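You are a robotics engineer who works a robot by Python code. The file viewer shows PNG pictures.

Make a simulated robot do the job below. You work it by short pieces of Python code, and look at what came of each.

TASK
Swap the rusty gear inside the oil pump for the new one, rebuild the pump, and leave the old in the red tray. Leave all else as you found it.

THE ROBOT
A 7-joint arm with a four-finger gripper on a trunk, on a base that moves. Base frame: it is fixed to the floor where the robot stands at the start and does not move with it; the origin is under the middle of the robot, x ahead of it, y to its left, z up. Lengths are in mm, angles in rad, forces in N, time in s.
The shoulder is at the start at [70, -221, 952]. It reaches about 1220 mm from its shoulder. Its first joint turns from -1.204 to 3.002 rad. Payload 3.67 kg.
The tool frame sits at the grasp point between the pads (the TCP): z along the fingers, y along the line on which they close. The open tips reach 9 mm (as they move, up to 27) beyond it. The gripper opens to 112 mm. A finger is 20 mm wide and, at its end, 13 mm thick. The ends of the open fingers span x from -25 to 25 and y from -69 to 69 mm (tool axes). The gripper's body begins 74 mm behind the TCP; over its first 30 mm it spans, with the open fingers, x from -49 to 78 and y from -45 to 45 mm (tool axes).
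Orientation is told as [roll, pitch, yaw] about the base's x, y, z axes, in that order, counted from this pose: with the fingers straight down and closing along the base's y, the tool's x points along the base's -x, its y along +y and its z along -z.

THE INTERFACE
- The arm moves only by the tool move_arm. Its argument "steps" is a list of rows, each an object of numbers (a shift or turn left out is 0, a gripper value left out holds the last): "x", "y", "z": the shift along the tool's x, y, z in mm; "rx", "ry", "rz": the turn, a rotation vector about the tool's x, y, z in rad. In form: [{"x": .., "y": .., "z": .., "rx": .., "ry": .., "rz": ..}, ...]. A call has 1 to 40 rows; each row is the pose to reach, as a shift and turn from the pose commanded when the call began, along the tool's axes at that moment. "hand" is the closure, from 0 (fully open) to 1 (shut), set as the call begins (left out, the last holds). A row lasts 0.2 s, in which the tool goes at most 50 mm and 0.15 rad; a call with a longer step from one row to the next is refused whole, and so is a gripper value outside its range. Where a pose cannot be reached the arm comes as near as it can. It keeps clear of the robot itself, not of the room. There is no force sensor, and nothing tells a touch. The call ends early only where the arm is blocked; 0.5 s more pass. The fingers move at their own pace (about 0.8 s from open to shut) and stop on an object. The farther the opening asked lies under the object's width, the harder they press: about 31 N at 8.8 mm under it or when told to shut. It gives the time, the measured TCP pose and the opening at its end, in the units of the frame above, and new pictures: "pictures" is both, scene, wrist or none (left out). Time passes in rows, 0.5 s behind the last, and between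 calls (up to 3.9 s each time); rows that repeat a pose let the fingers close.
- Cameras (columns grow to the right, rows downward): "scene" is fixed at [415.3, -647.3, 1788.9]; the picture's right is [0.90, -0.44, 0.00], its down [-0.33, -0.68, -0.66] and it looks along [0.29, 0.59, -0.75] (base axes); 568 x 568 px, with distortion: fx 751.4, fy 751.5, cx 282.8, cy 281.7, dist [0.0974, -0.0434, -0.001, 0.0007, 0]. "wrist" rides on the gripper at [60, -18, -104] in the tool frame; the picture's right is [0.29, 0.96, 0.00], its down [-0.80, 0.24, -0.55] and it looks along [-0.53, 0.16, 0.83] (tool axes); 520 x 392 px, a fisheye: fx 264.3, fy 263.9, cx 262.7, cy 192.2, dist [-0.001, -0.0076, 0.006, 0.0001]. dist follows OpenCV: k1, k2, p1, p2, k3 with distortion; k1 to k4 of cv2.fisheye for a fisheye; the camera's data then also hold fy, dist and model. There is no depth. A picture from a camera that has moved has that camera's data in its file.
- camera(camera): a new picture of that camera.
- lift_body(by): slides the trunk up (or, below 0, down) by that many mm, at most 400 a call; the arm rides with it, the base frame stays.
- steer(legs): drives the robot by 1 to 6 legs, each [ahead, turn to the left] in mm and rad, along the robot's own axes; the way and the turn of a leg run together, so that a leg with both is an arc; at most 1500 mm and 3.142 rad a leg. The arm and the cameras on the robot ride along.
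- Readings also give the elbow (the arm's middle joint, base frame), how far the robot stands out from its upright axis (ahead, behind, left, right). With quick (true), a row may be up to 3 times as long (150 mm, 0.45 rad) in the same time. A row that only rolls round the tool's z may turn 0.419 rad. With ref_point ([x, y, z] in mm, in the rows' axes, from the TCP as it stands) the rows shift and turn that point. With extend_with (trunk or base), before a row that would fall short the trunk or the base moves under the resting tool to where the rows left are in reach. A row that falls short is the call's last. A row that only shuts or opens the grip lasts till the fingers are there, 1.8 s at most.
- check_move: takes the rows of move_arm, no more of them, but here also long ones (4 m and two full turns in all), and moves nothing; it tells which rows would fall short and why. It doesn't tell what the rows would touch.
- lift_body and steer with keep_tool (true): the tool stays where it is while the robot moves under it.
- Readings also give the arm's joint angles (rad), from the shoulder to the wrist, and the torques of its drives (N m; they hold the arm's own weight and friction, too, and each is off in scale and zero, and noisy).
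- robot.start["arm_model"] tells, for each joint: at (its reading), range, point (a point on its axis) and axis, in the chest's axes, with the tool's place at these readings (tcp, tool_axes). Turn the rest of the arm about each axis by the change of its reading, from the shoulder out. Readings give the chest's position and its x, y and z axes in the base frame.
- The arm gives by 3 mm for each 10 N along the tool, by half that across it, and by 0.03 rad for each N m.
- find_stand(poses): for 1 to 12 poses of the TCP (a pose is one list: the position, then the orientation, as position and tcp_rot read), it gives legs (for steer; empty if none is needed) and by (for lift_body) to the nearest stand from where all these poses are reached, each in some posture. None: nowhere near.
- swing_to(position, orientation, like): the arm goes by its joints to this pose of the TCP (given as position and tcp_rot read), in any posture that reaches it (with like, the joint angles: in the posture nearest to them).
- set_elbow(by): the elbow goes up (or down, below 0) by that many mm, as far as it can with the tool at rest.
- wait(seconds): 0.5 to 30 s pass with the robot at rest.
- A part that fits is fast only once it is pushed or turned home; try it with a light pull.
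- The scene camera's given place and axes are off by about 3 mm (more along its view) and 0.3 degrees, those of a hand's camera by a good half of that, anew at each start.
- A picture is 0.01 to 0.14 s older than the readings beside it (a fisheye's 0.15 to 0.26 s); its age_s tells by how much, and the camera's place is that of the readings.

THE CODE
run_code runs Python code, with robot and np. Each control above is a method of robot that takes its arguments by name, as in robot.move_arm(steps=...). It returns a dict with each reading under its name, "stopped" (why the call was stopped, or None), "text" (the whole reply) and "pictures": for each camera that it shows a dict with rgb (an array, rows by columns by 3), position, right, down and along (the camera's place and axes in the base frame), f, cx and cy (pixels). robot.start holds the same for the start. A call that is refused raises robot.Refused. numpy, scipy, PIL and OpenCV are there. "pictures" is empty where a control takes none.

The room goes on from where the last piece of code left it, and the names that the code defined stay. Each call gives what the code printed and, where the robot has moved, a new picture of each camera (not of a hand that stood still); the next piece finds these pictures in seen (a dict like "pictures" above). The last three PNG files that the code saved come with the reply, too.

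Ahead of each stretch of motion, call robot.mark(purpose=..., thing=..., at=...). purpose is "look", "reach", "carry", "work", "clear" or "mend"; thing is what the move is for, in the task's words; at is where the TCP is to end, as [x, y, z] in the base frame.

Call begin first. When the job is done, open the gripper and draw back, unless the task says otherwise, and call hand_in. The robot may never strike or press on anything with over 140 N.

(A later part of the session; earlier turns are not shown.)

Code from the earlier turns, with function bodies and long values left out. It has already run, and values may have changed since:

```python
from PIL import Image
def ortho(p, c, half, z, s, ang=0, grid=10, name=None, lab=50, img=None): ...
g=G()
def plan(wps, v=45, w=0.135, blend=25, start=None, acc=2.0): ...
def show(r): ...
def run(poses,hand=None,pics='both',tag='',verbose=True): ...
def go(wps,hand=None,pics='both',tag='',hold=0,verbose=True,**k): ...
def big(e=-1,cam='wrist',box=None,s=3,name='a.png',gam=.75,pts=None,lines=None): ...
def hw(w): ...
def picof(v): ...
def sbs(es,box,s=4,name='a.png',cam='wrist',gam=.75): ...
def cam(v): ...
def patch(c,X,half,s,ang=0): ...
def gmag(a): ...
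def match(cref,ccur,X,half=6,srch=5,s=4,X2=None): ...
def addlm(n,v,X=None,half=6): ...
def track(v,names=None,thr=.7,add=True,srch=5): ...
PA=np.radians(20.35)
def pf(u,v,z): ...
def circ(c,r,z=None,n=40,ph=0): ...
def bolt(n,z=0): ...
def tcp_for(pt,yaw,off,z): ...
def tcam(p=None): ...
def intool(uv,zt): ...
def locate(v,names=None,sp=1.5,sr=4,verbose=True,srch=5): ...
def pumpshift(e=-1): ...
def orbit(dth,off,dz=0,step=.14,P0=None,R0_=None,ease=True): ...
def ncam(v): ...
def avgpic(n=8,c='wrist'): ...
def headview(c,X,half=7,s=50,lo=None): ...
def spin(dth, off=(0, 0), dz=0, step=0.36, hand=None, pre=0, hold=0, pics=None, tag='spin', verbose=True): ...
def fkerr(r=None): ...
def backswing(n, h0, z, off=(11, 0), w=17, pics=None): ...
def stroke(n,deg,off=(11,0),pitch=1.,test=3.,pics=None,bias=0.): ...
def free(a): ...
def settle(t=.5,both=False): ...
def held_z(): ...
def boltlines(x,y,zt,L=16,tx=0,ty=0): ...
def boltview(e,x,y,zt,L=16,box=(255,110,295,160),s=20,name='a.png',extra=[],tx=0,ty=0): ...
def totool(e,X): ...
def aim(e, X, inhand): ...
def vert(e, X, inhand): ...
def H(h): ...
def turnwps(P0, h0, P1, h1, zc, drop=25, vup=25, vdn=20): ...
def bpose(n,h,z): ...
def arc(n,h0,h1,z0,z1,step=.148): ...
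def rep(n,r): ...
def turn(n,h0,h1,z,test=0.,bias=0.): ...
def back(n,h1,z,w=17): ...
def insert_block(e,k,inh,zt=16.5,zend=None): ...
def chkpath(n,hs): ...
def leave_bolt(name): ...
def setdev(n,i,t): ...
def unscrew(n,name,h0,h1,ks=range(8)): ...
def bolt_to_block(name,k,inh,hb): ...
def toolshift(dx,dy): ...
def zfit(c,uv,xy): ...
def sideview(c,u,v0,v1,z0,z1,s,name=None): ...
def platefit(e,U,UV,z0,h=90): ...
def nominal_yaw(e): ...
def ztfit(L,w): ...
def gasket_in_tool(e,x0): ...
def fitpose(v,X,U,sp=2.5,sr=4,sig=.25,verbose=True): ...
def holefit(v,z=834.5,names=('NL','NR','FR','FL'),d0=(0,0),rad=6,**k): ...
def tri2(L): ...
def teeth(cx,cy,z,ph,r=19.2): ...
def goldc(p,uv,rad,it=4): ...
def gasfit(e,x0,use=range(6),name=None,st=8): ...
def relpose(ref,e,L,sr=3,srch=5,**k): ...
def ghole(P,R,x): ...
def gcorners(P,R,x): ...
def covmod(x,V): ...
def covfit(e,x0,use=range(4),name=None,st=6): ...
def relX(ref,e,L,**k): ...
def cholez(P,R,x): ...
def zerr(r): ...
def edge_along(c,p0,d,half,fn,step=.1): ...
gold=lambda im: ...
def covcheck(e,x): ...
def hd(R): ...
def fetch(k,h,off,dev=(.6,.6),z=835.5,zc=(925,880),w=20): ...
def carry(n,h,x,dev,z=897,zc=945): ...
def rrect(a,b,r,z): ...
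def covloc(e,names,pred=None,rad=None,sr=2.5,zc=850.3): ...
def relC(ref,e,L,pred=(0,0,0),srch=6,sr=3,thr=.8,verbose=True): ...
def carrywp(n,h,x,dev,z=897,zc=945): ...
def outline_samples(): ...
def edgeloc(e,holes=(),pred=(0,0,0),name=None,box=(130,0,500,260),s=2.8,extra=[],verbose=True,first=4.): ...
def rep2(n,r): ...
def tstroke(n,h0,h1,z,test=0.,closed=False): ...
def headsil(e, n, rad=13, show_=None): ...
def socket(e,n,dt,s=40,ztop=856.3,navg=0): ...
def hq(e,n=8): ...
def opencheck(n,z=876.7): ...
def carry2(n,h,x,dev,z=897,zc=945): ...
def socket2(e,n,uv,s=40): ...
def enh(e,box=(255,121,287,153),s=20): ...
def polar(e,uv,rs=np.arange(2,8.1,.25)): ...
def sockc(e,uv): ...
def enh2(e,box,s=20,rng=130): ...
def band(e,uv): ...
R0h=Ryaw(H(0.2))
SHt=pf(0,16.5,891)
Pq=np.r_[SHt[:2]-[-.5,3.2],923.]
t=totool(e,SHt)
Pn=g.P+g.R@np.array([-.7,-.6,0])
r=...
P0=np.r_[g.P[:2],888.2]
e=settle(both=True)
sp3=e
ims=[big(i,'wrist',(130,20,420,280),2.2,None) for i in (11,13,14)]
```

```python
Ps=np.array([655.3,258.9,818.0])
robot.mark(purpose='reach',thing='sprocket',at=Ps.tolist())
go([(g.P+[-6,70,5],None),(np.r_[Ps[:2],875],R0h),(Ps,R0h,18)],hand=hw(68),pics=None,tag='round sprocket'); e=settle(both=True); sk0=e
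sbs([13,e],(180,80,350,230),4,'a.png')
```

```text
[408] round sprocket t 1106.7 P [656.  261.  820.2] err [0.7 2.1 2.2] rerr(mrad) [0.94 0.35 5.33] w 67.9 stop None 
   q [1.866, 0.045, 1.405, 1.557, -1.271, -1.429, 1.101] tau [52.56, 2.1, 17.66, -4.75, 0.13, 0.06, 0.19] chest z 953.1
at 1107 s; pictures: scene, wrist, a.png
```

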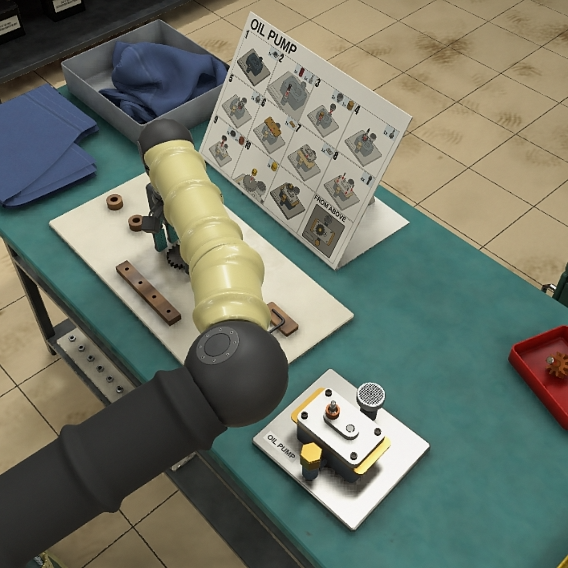

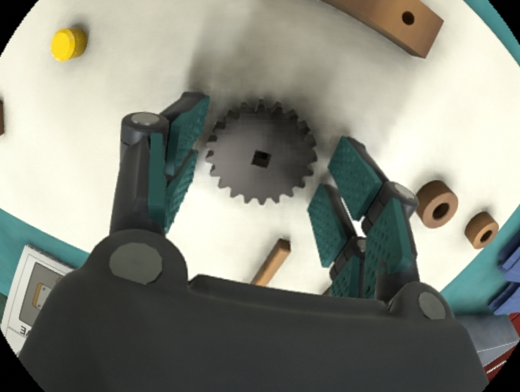

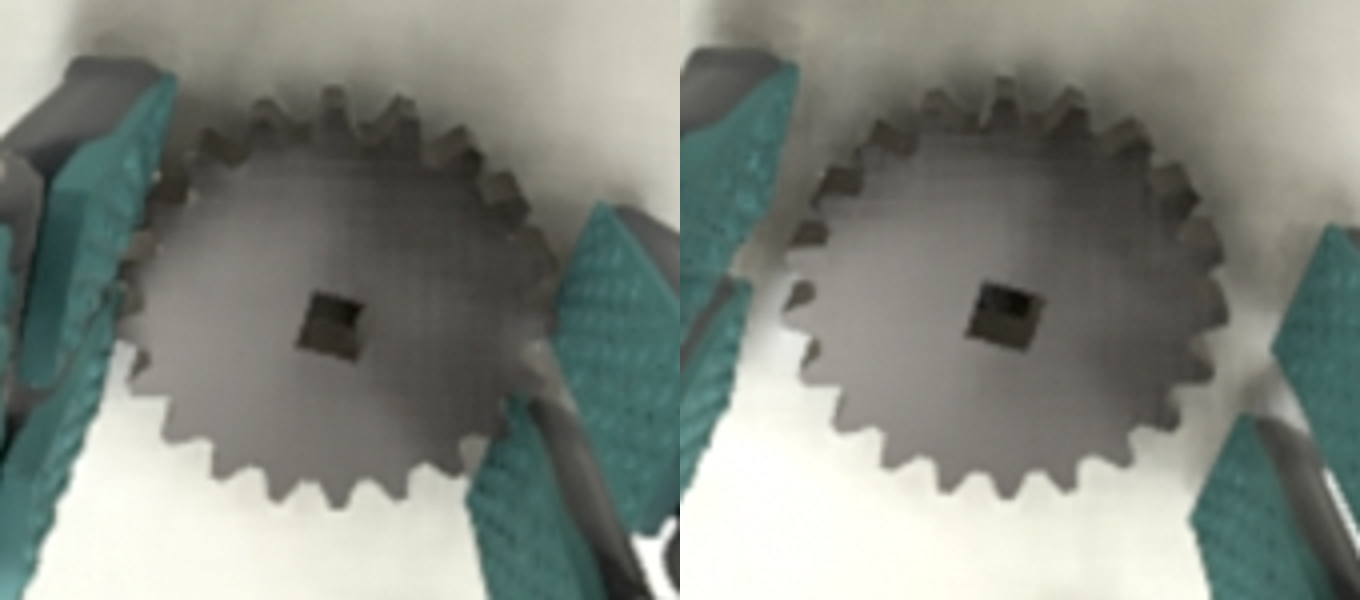

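```python
Pn=g.P+g.R@np.array([0,-.5,1.6]); run([(Pn,g.R)]*3,1,None,'grip sprocket')
Pq=np.r_[SHt[:2]-[-1.2,4.2],921.]
robot.mark(purpose='carry',thing='sprocket',at=[float(Pq[0]),float(Pq[1]),898.])
go([(g.P+[0,0,30],None,18),(np.r_[Pq[:2]+[-22,160],936],None),(np.r_[Pq[:2],936],None),(Pq,None,14)],pics=None,tag='sprocket over'); e=settle(both=True); sk1=e; hq(e,6)
sbs([12,13,e],(180,70,360,230),2.8,'a.png')
edgeloc(e,(),(-1.2,4.2,0),first=2.5,name='b.png',box=(100,0,440,260),s=3); print(totool(e,SHt))
```

```text
[410] grip sprocket t 1108.2 P [656.7 260.3 818.6] err [1.22 1.87 2.2 ] rerr(mrad) [ 2.7   4.21 -3.67] w 55.2 stop None 
   q [1.866, 0.049, 1.401, 1.56, -1.269, -1.424, 1.11] tau [51.29, 3.59, 17.61, -4.96, -0.12, 0.18, 0.27] chest z 953.1
[411] sprocket over t 1111.7 P [ 719.4 -179.4  921.1] err [-1.31  1.03  0.1 ] rerr(mrad) [ 3.4   2.33 -3.67] w 55.2 stop None 
   q [1.979, 0.787, 1.41, 1.803, -1.26, -1.634, 0.648] tau [47.58, -8.2, 18.96, -4.95, 0.16, -0.05, 0.09] chest z 951.9
edgeloc 412 d [-2.13  4.72 -0.31  0.25  0.15 -1.19] n 28 edge rms px 0.19 holes []
[-0.76 -0.75 29.69]
at 1112 s; pictures: scene, wrist, a.png, b.png
```

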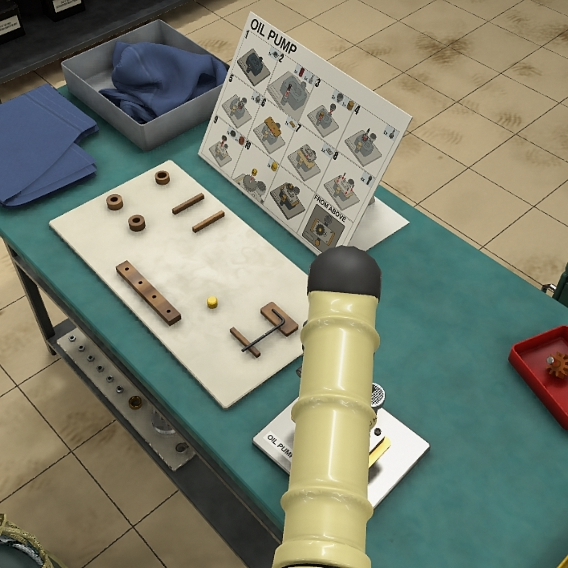

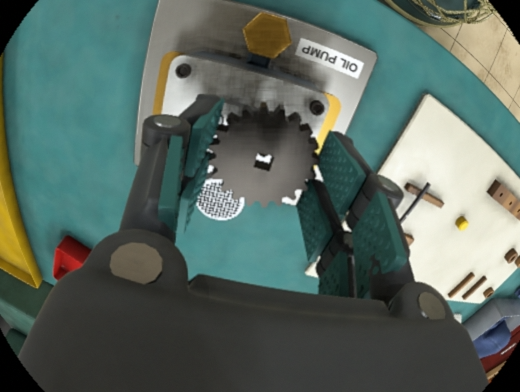

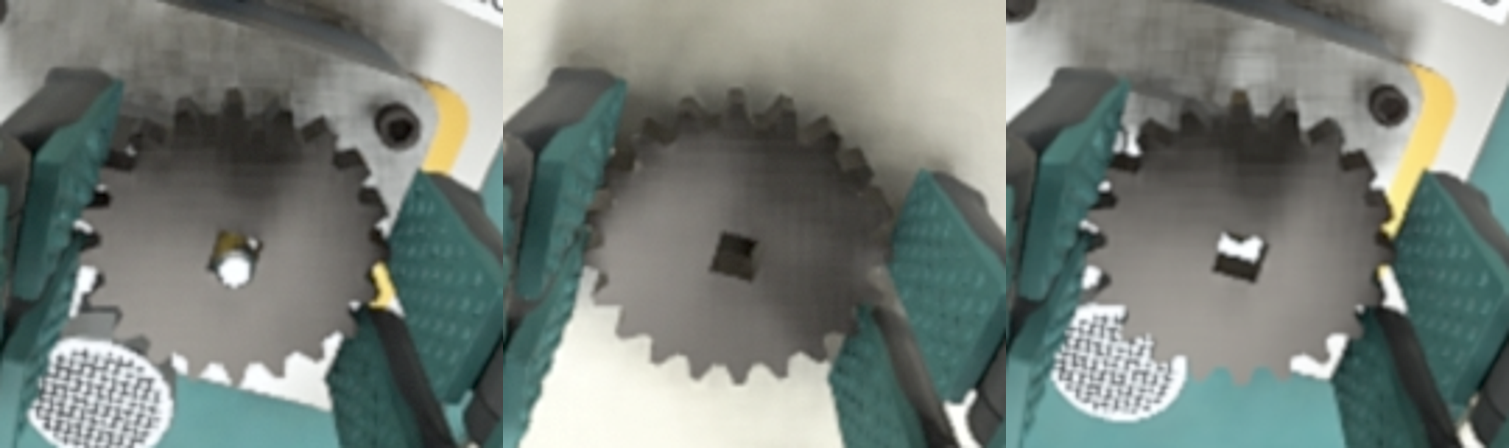

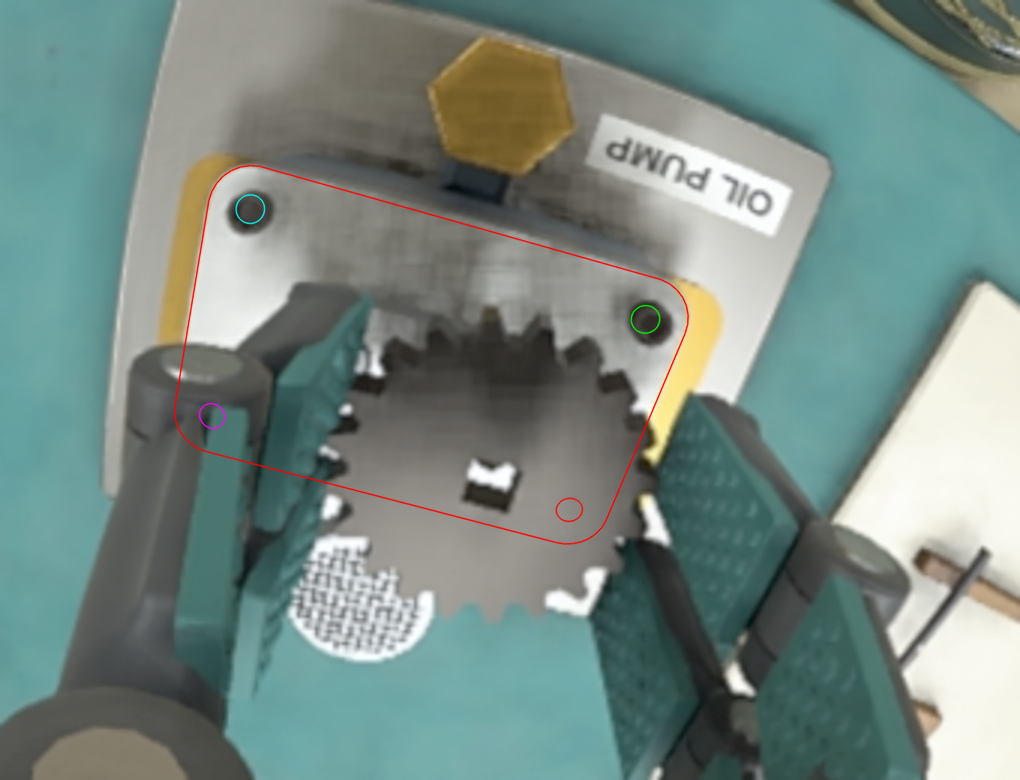

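```python
for e_ in (11,12):
    edgeloc(e_,(),(0,0,0),first=2.5); print(totool(e_,pf(0,16.5,882)))
print('now',totool(sk1,pf(0,16.5,882)),totool(sk1,pf(0,17.0,882)))
T=[ortho(tcam(picof(e_)),(0,0),32,16,10,grid=0) for e_ in (13,sk1)]
def sq(e_):
    im=ortho(tcam(picof(e_)),(0,0),9,16,30,grid=1,lab=5); return im
Image.fromarray(np.hstack([sq(13),sq(sk1)])).save('a.png')
```

```text
edgeloc 11 d [ 0.2   1.05 -0.15 -0.04  0.01  0.63] n 24 edge rms px 0.15 holes []
[ 0.44 -0.72 15.85]
edgeloc 12 d [-0.67  1.08 -1.71 -0.04 -0.11  1.75] n 24 edge rms px 0.36 holes []
[-0.36 -1.04 20.29]
now [-0.78 -0.73 38.69] [-0.79 -0.23 38.69]
at 1112 s; pictures: a.png
```

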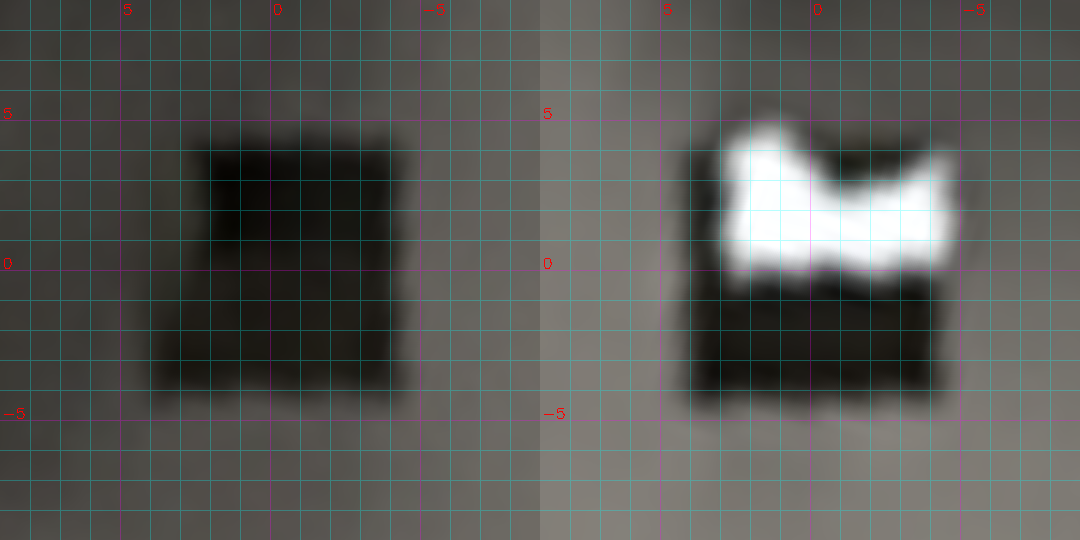

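```python
robot.mark(purpose='work',thing='sprocket',at=[float(g.P[0]),float(g.P[1]),897.])
Pn=g.P+g.R@np.array([-.5,.2,0])
r=go([(np.r_[Pn[:2],903.5],None,3)],pics=None,tag='sprocket on square',acc=1.2)
e=settle(); sk2=e; show(g.log[e]['r'])
edgeloc(e,(),(-1.5,4.5,0),first=2.5); print(totool(e,pf(0,17.1,882)))
sbs([12,e],(225,125,305,200),8,'a.png')
```

```text
[413] sprocket on square t 1113.9 P [ 720.8 -179.5  903.6] err [-0.31  0.57  0.1 ] rerr(mrad) [ 2.7   4.21 -3.67] w 55.2 stop None 
   q [1.967, 0.791, 1.393, 1.813, -1.274, -1.607, 0.649] tau [47.4, -7.85, 18.88, -5.9, 0.1, 0.08, -0.05] chest z 951.9
t 1114.4 P [ 720.8 -179.5  904. ] err [-0.31  0.57  0.5 ] rerr(mrad) [ 2.7   4.21 -3.67] w 55.2 stop None 
   q [1.967, 0.791, 1.393, 1.813, -1.274, -1.609, 0.649] tau [48.48, -8.67, 18.63, -5.49, 0.03, 0.06, 0.32] chest z 951.9
edgeloc 414 d [-1.91  4.61  0.08  0.19  0.12 -0.76] n 25 edge rms px 0.16 holes []
[-0.08 -0.18 21.58]
at 1114 s; pictures: scene, wrist, a.png
```

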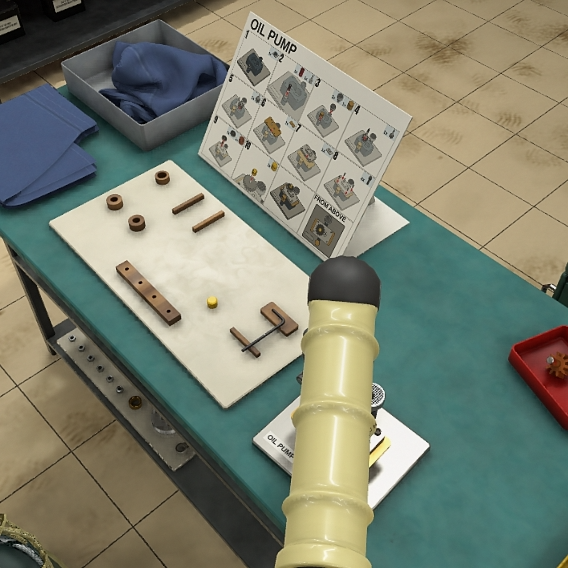

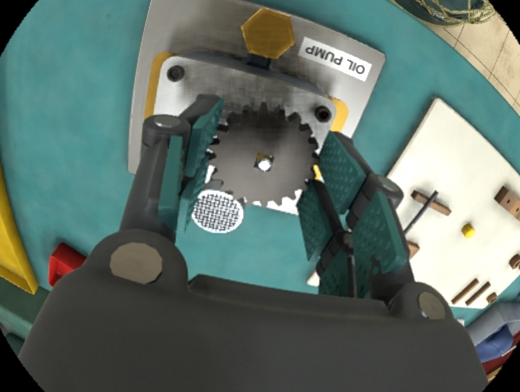

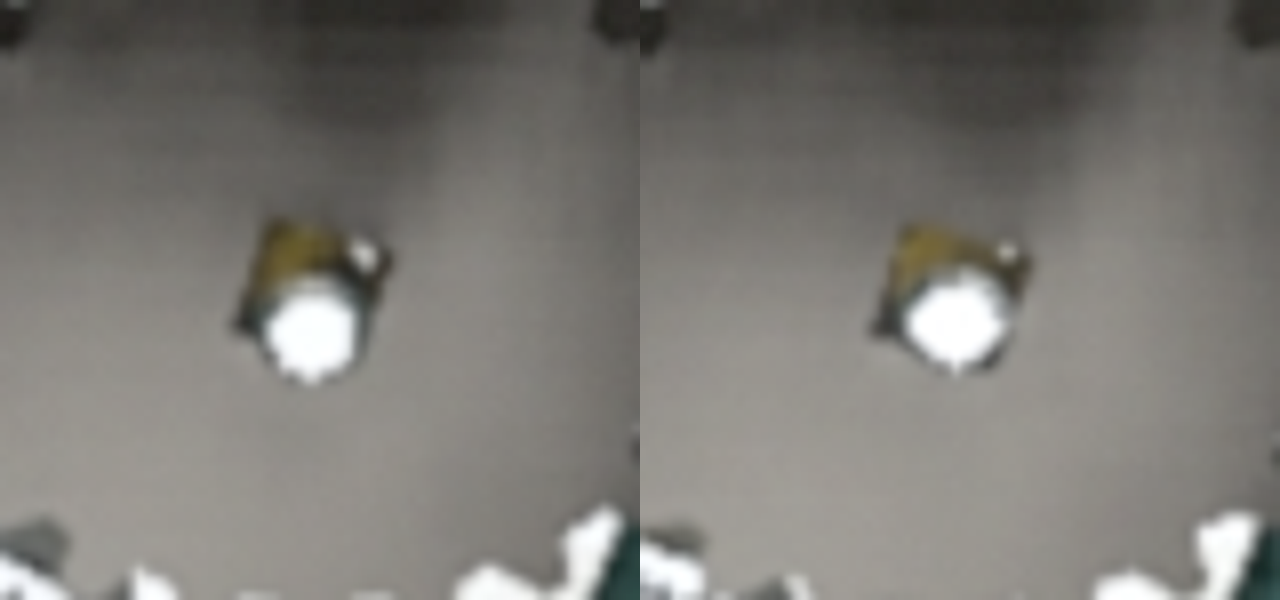

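```python
import inspect
for i in (2,3,4,5,6,7,8,9,10,11,12,414):
    e=g.log[i]; r=e['r']; print(i,e['tag'],np.round(e['Pc'],1),r['position'],r['gripper_width'],r['joint torques'])
robot.mark(purpose='work',thing='sprocket',at=[721.1,-180.1,895.0])
r=go([(np.array([721.1,-180.07,895.0]),None,4)],pics=None,tag='sprocket home')
print(zerr(r))
sk3=settle(both=True); show(g.log[sk3]['r'])
sbs([11,414,sk3],(60,40,460,392),1.5,'a.png')
```

```text
2 at cap [ 719.2 -176.1  908. ] [719.4, -177.2, 906.9] 34.0 [40.17, 2.35, -4.97, -15.25, 0.0, 0.24, 0.03]
3 cap gripped [ 719.2 -176.1  908. ] [719.4, -177.2, 906.7] 14.2 [41.56, 2.02, -3.7, -15.47, 0.48, -0.05, 0.12]
4 pull cap [ 719.2 -176.1  914. ] [720.8, -178.0, 914.7] 14.2 [39.65, 2.93, -5.18, -15.41, 0.17, 0.19, 0.26]
5 cap over mat [660. 135. 842.] [660.9, 134.5, 844.2] 14.2 [39.73, 13.91, -0.77, -15.39, 0.31, 0.02, 0.05]
6 cap down [660. 135. 818.] [660.3, 133.7, 817.9] 14.2 [41.52, 15.28, 0.73, -15.46, 0.13, 0.02, 0.2]
7 cap down2 [660. 135. 816.] [660.3, 133.8, 816.1] 14.2 [38.97, 14.0, 0.12, -14.04, 0.01, 0.14, 0.06]
8 cap left [660. 135. 850.] [661.1, 134.3, 849.8] 29.6 [39.38, 14.87, 0.74, -14.43, 0.16, 0.08, 0.16]
9 over sprocket [ 719.2 -176.4  916. ] [720.4, -179.9, 915.2] 76.1 [40.12, -5.76, 4.17, -15.2, -0.03, -0.01, 0.22]
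10 at sprocket [ 719.5 -176.4  898. ] [720.8, -178.1, 900.0] 68.1 [40.95, -4.95, 4.39, -15.27, 0.1, 0.2, 0.19]
11 sprocket gripped [ 719.5 -176.4  898. ] [720.6, -178.3, 899.8] 54.4 [41.07, -5.0, 3.72, -13.67, 0.04, 0.11, 0.11]
12 pull sprocket [ 719.5 -176.4  904. ] [718.8, -178.7, 903.3] 54.4 [41.24, -4.93, 4.54, -15.32, 0.13, -0.11, 0.19]
414 settle [ 721.1 -180.1  903.5] [720.8, -179.5, 904.0] 55.2 [48.48, -8.67, 18.63, -5.49, 0.03, 0.06, 0.32]
[415] sprocket home t 1115.8 P [ 721.1 -178.1  898.2] err [0.   1.97 3.2 ] rerr(mrad) [ 3.4   2.33 -3.67] w 55.2 stop None 
   q [1.946, 0.792, 1.405, 1.817, -1.29, -1.607, 0.654] tau [42.34, -8.41, 15.44, -5.75, -0.09, -0.01, 0.0] chest z 954.1
3.2000000000000455
t 1116.3 P [ 721.1 -178.1  898.2] err [0.   1.97 3.2 ] rerr(mrad) [ 3.4   2.33 -3.67] w 55.2 stop None 
   q [1.946, 0.792, 1.405, 1.817, -1.29, -1.607, 0.654] tau [42.81, -8.33, 15.2, -5.26, 0.05, 0.05, 0.11] chest z 954.0
at 1116 s; pictures: scene, wrist, a.png
```

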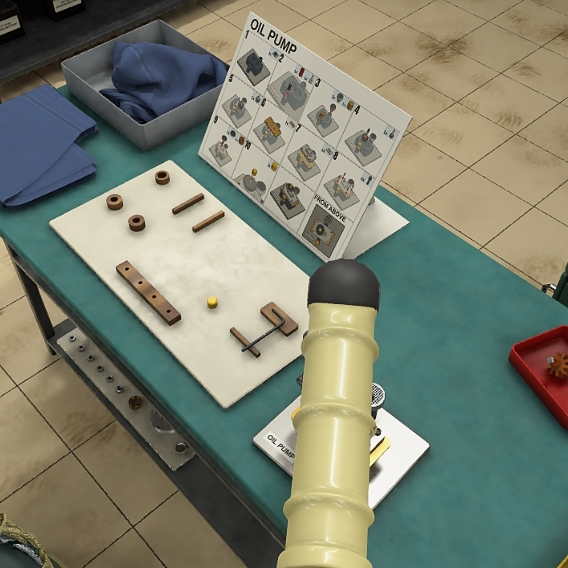

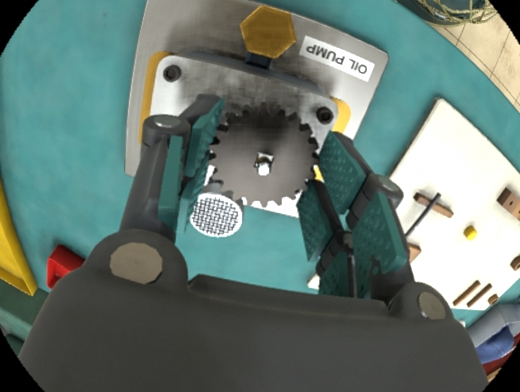

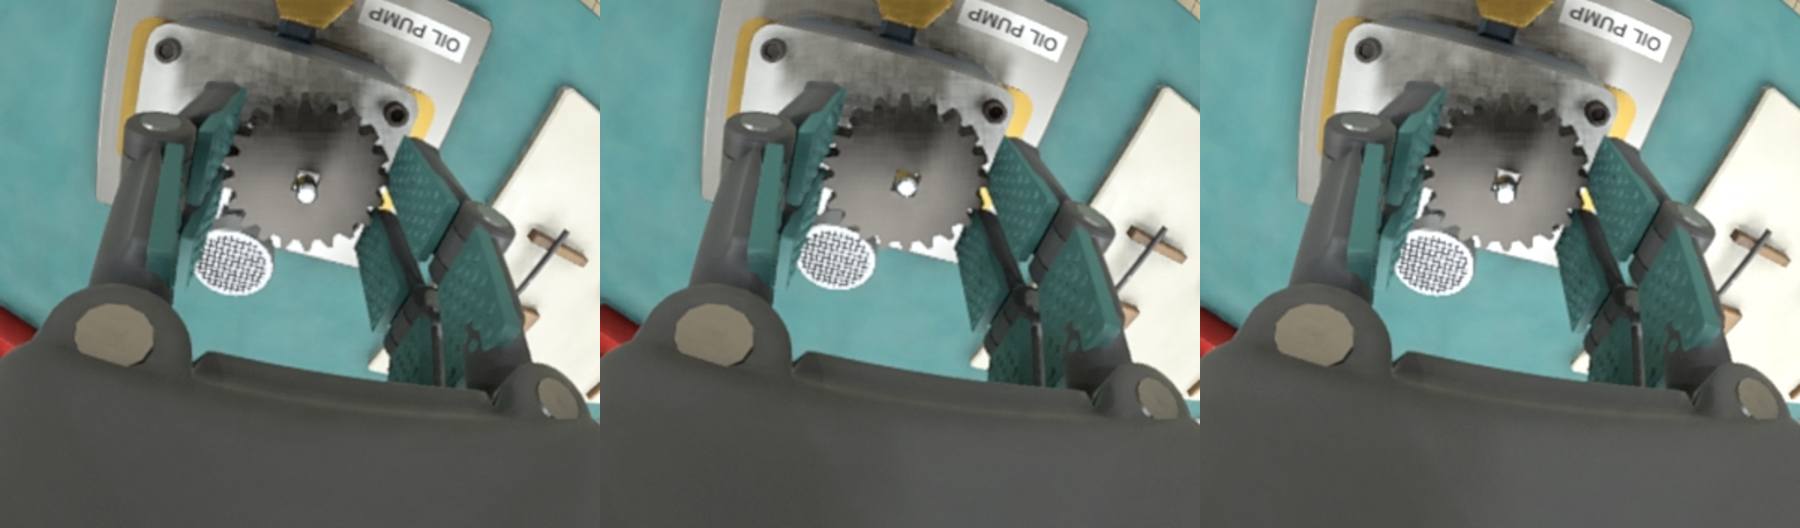

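```python
sbs([11,sk3],(225,120,305,200),10,'a.png')
sbs([11,sk3],(140,40,360,250),4,'b.png')
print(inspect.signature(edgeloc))
try:
    edgeloc(sk3,pred=(-1.9,4.6,0),name='c.png')
except Exception as ex: print(ex)
```

```text
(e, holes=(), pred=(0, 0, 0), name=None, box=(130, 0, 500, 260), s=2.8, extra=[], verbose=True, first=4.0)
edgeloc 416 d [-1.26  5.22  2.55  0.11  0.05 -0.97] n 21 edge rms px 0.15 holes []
at 1116 s; pictures: a.png, b.png, c.png
```

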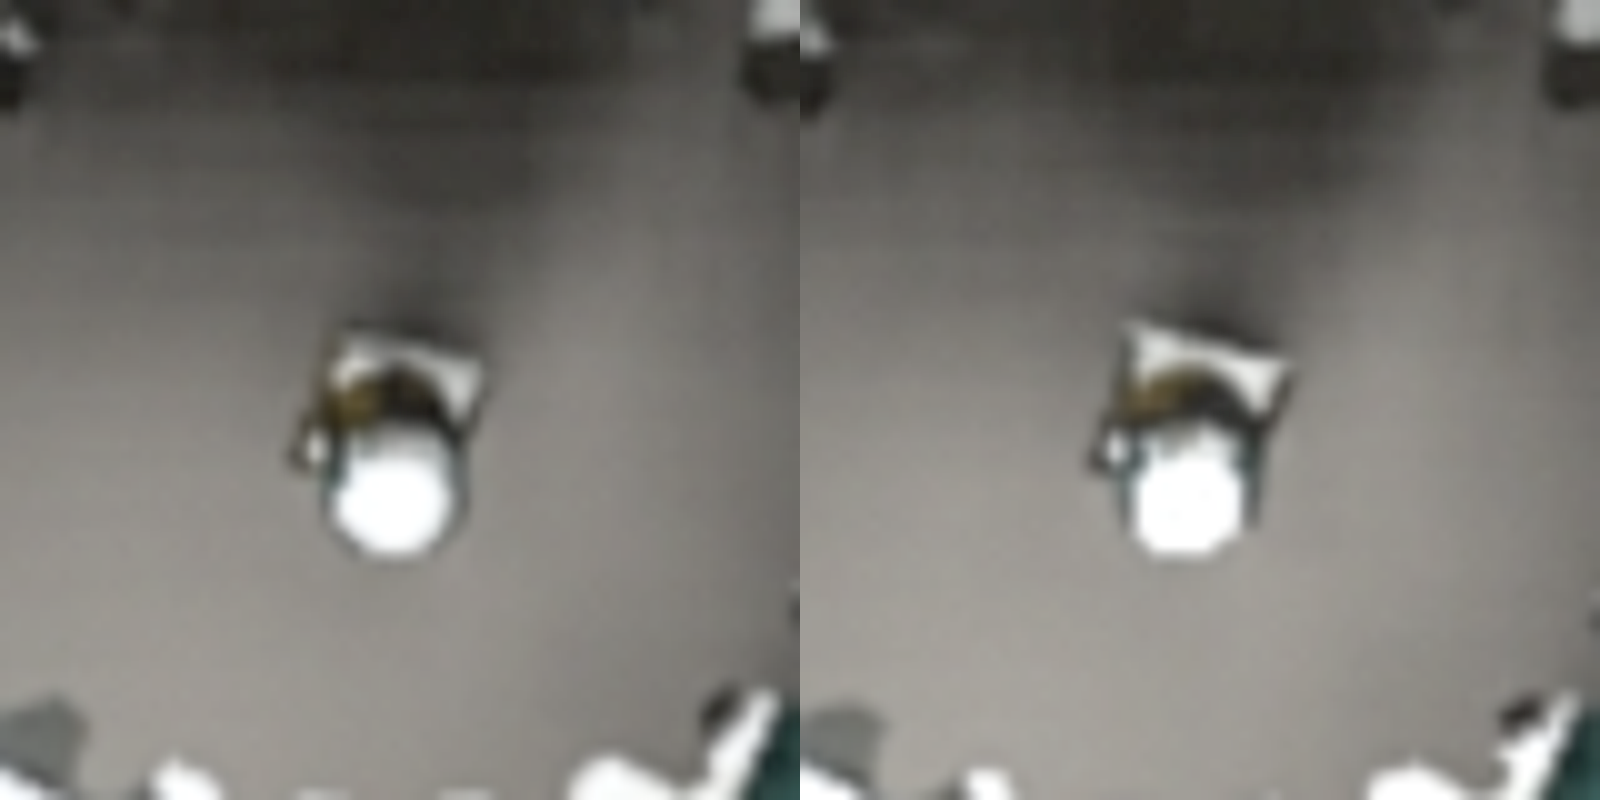

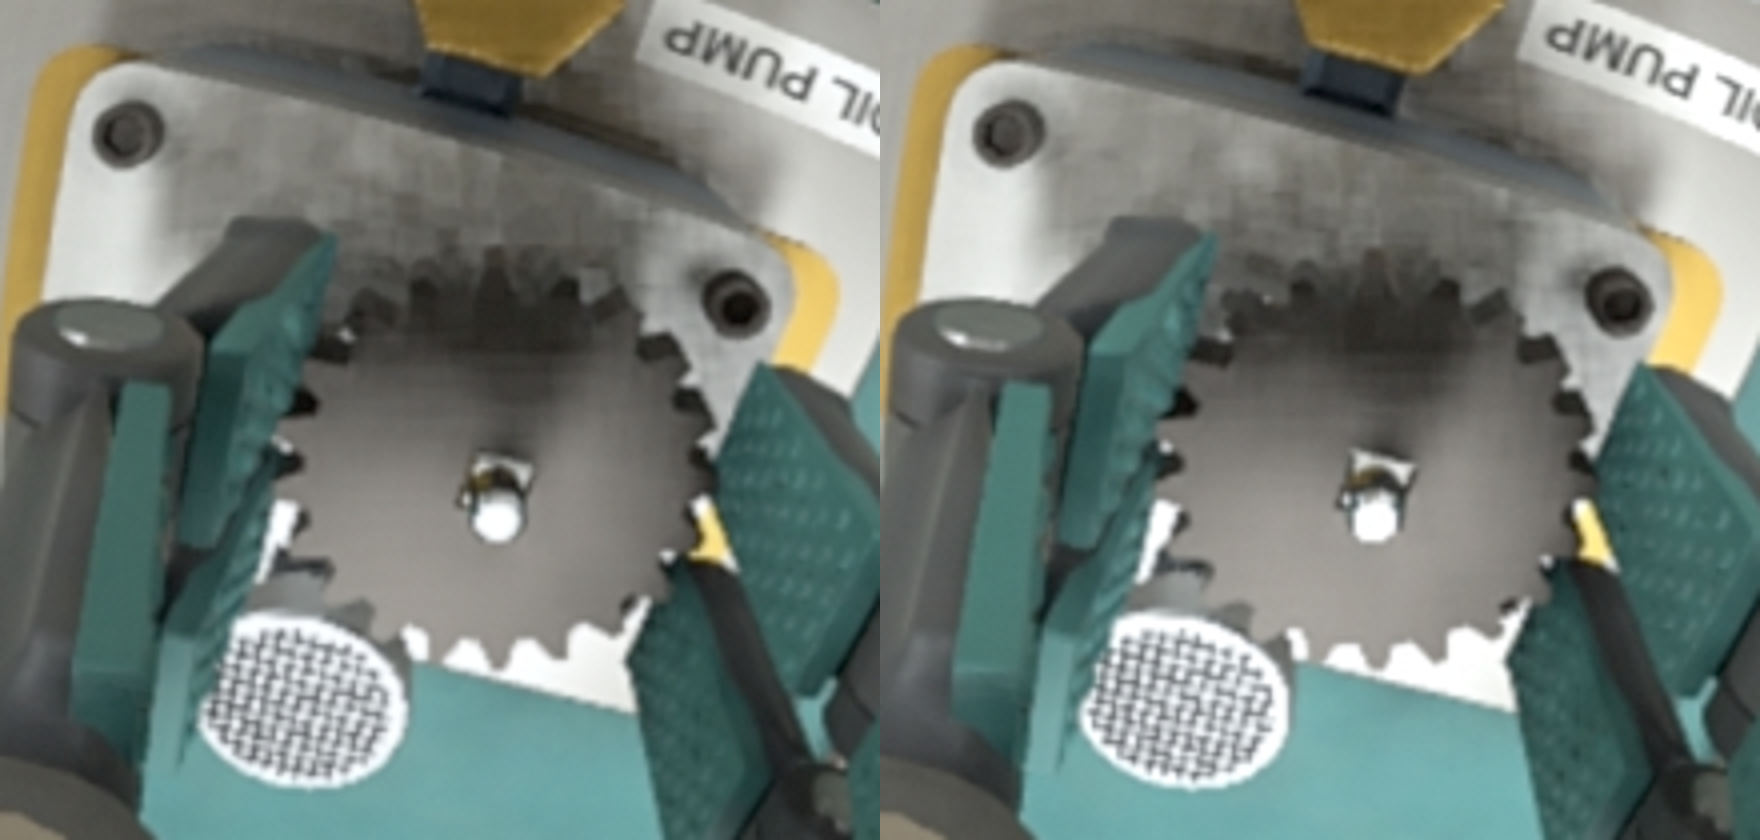

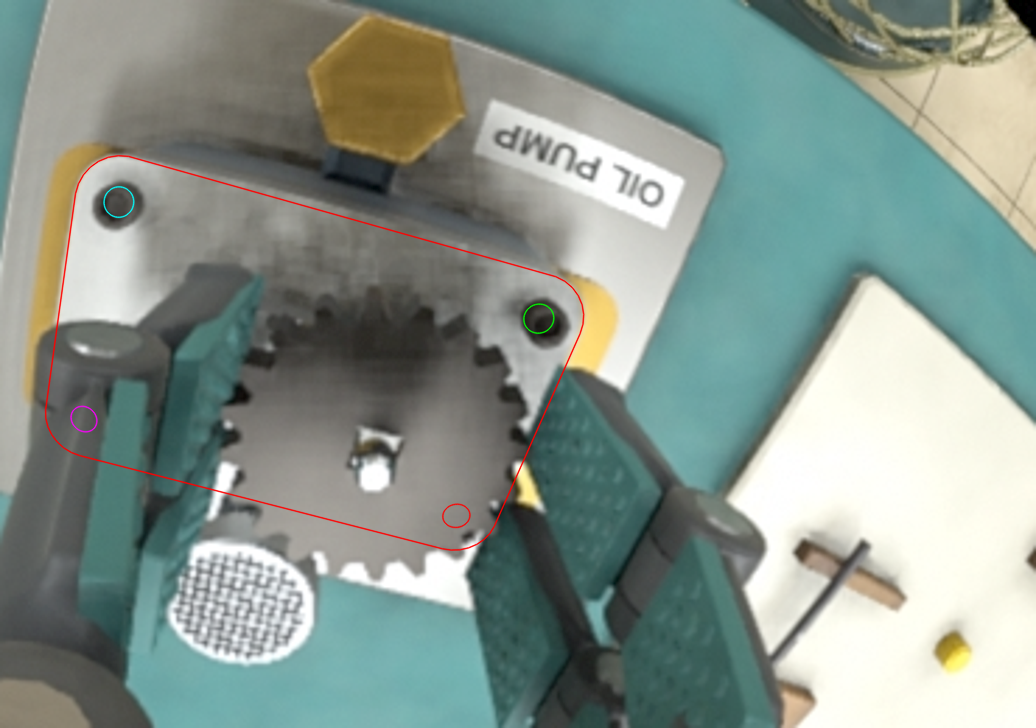

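```python
print([round(hd(g.log[i]['Rc']),2) for i in range(2,10)])
Rc=g.log[8]['Rc']
robot.mark(purpose='clear',thing='sprocket',at=[721.1,-180.1,938])
p=[(np.array([721.1,-180.07,897.5]),g.R)]
p+=plan([(np.array([721.1,-180.07,938.]),None,25)],acc=1.5,start=(p[0][0],g.R))
r=run(p,hw(70),None,'sprocket left')
robot.mark(purpose='reach',thing='yellow cap',at=[659.6,133.6,816])
r=go([(np.array([712.,-140.,945.]),None),(np.array([662.,120.,900.]),Rc),(np.array([659.6,133.6,850.]),Rc,30)],hand=hw(34),pics=None,tag='over cap',blend=35)
cp0=settle(both=True); show(g.log[cp0]['r'])
sbs([8,cp0],(160,60,400,300),3.5,'a.png')
```

```text
[np.float64(0.15), np.float64(0.15), np.float64(0.15), np.float64(-6.85), np.float64(-6.85), np.float64(-6.85), np.float64(-6.85), np.float64(0.15)]
[417] sprocket left t 1117.6 P [ 720.  -180.7  938.8] err [-1.1  -0.63  0.8 ] rerr(mrad) [ 3.4   2.33 -3.67] w 69.9 stop None 
   q [2.0, 0.78, 1.417, 1.787, -1.241, -1.651, 0.642] tau [44.51, -9.23, 16.58, -5.44, 0.07, 0.05, -0.02] chest z 950.5
[418] over cap t 1120.2 P [659.6 135.5 849.2] err [ 0.   1.9 -0.8] rerr(mrad) [ 0.23 -0.97  2.38] w 33.9 stop None 
   q [1.918, 0.281, 1.398, 1.747, -1.255, -1.443, 1.176] tau [50.63, 0.8, 16.47, -6.24, 0.05, 0.19, 0.21] chest z 952.8
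t 1120.7 P [659.5 135.3 849.6] err [-0.1  1.7 -0.4] rerr(mrad) [ 2.18 -0.5   2.38] w 33.9 stop None 
   q [1.918, 0.281, 1.398, 1.747, -1.255, -1.443, 1.176] tau [50.28, 1.23, 17.28, -5.91, 0.04, -0.05, 0.15] chest z 952.8
at 1121 s; pictures: scene, wrist, a.png
```

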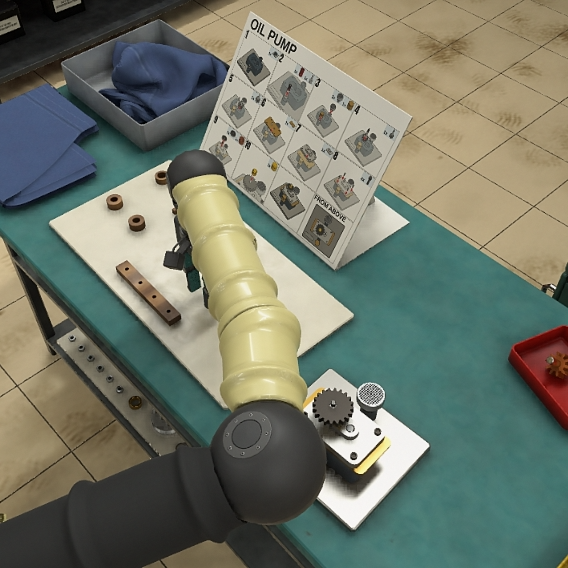

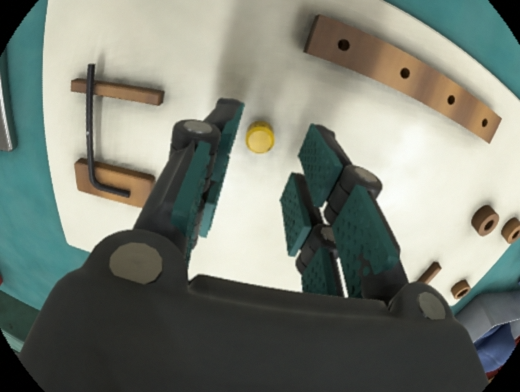

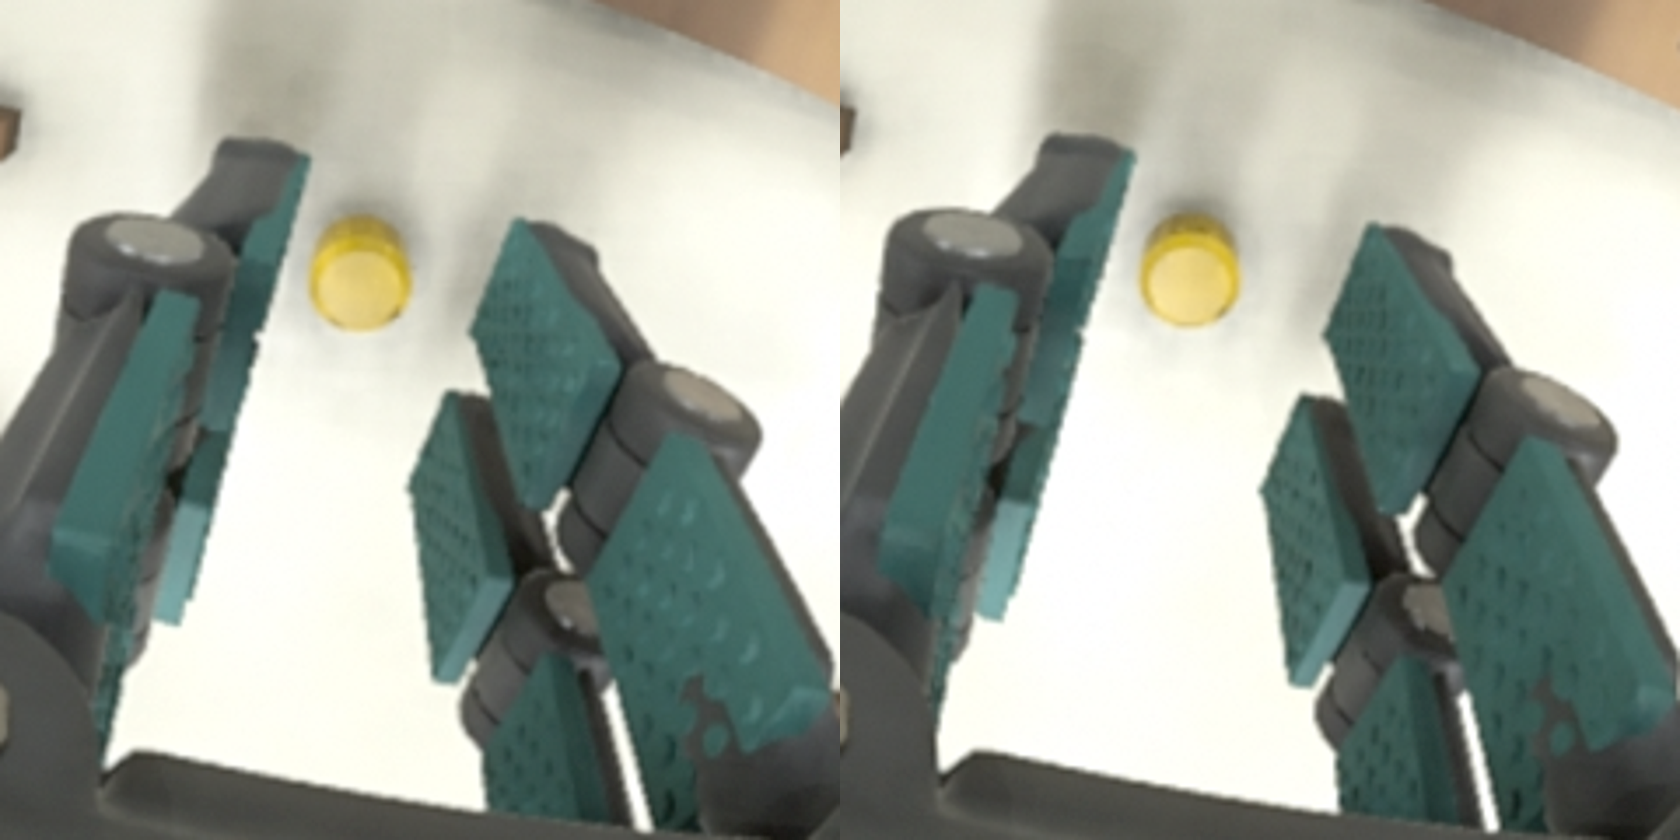

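```python
import cv2
def capfit(e,z=None,box=(225,100,300,200)):
    pic=picof(e); im=pic['rgb'].astype(float)
    x0,y0,x1,y1=box
    sub=im[y0:y1,x0:x1]
    yel=(sub[...,0]+sub[...,1])/2-sub[...,2]
    m=yel>45
    ys,xs=np.nonzero(m)
    return xs.mean()+x0,ys.mean()+y0,m.sum(),(xs.min()+x0,xs.max()+x0,ys.min()+y0,ys.max()+y0)
for e in (8,cp0): print(e,capfit(e))
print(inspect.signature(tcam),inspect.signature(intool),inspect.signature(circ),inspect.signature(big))
c=tcam(picof(cp0)); print(type(c),[a for a in dir(c) if not a.startswith('_')])
sbs([2,3,4,7],(200,100,330,240),3.6,'a.png')
big(cp0,'scene',(280,360,440,520),6,'b.png')
```

```text
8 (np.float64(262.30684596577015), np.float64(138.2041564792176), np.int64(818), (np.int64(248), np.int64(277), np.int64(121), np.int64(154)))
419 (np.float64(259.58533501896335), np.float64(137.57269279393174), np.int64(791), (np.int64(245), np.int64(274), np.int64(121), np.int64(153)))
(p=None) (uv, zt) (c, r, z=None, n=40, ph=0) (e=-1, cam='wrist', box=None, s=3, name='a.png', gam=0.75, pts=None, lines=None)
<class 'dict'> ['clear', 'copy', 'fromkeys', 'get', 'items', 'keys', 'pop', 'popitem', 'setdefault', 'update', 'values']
at 1121 s; pictures: a.png, b.png
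```

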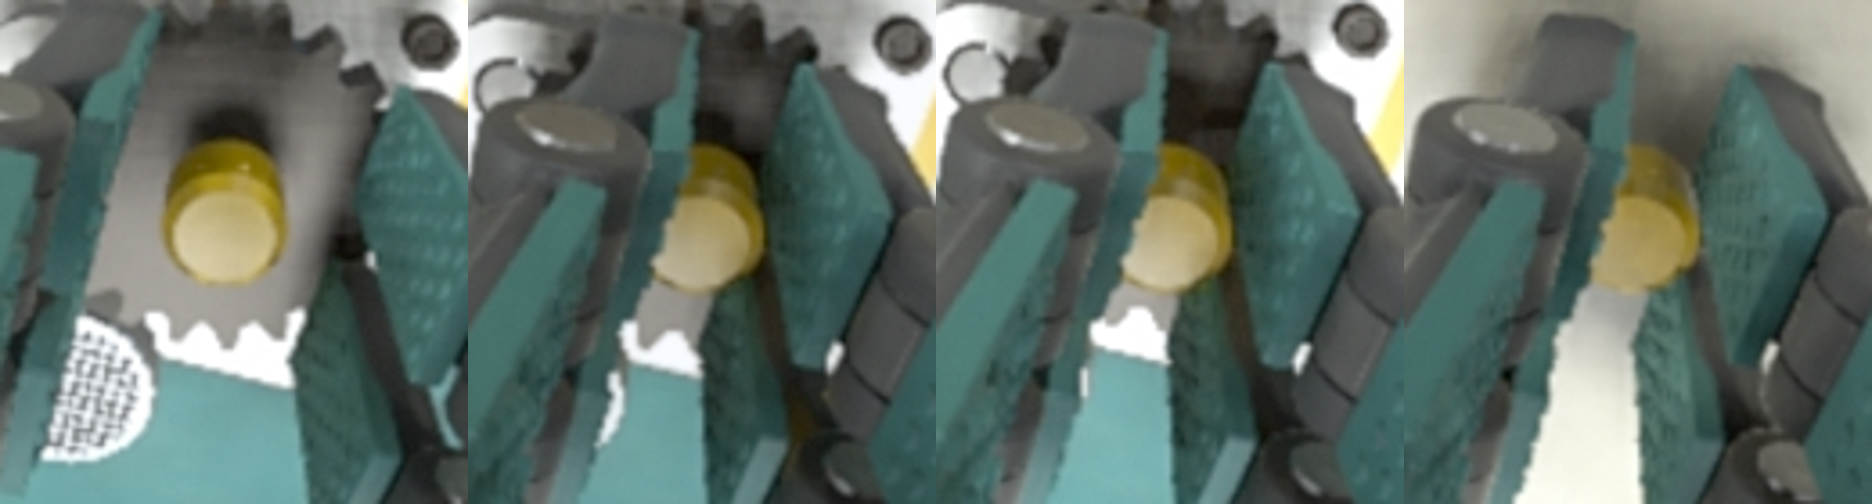

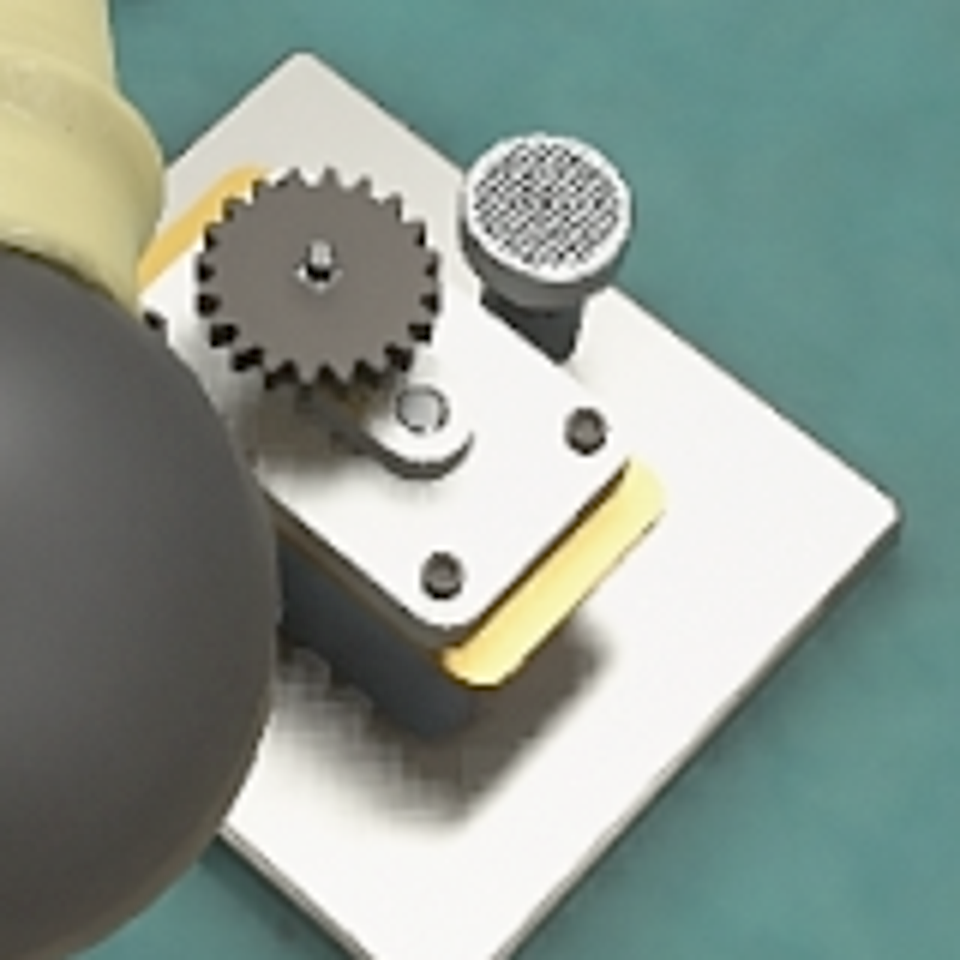

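```python
a=intool((263.1-.5,142.0-.5),44.3); b=intool((260.0-.5,140.9-.5),44.3); print(a,b)
print('held cap top',intool((200+(707-468)/3.6-.5,100+241/3.6-.5),11.5), 'free',intool((200+226/3.6-.5,100+235/3.6-.5),11.5))
print(g.R@(b-a), g.R@b)
```

```text
[-0.79 -0.27 44.3 ] [-0.63 -2.28 44.3 ]
held cap top [-0.16  1.17 11.5 ] free [ 0.22 -0.81 11.5 ]
[ 0.32 -1.98  0.  ] [  1.15  -2.06 -44.3 ]
at 1121 s; pictures: none, as the robot has not moved
```

```python
robot.mark(purpose='reach',thing='yellow cap',at=[659.8,131.3,818])
r=go([(np.array([659.8,131.3,832.]),None,20),(np.array([659.8,131.3,818.]),None,10)],pics=None,tag='at cap',acc=1.5)
cp1=settle(); show(g.log[cp1]['r'])
sbs([2,7,cp1],(200,100,330,240),4.6,'a.png')
```

```text
[420] at cap t 1121.9 P [659.5 132.4 817.7] err [-0.3  1.1 -0.3] rerr(mrad) [ 2.18 -0.5   2.38] w 33.9 stop None 
   q [1.883, 0.286, 1.379, 1.765, -1.295, -1.417, 1.189] tau [50.94, 1.27, 17.2, -5.23, 0.23, 0.08, 0.1] chest z 953.2
t 1122.4 P [659.4 132.4 818. ] err [-0.4  1.1  0. ] rerr(mrad) [ 2.18 -0.5   2.38] w 33.9 stop None 
   q [1.883, 0.286, 1.379, 1.765, -1.295, -1.417, 1.189] tau [50.7, 0.43, 17.58, -4.23, 0.11, 0.1, 0.04] chest z 953.1
at 1122 s; pictures: scene, wrist, a.png
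```

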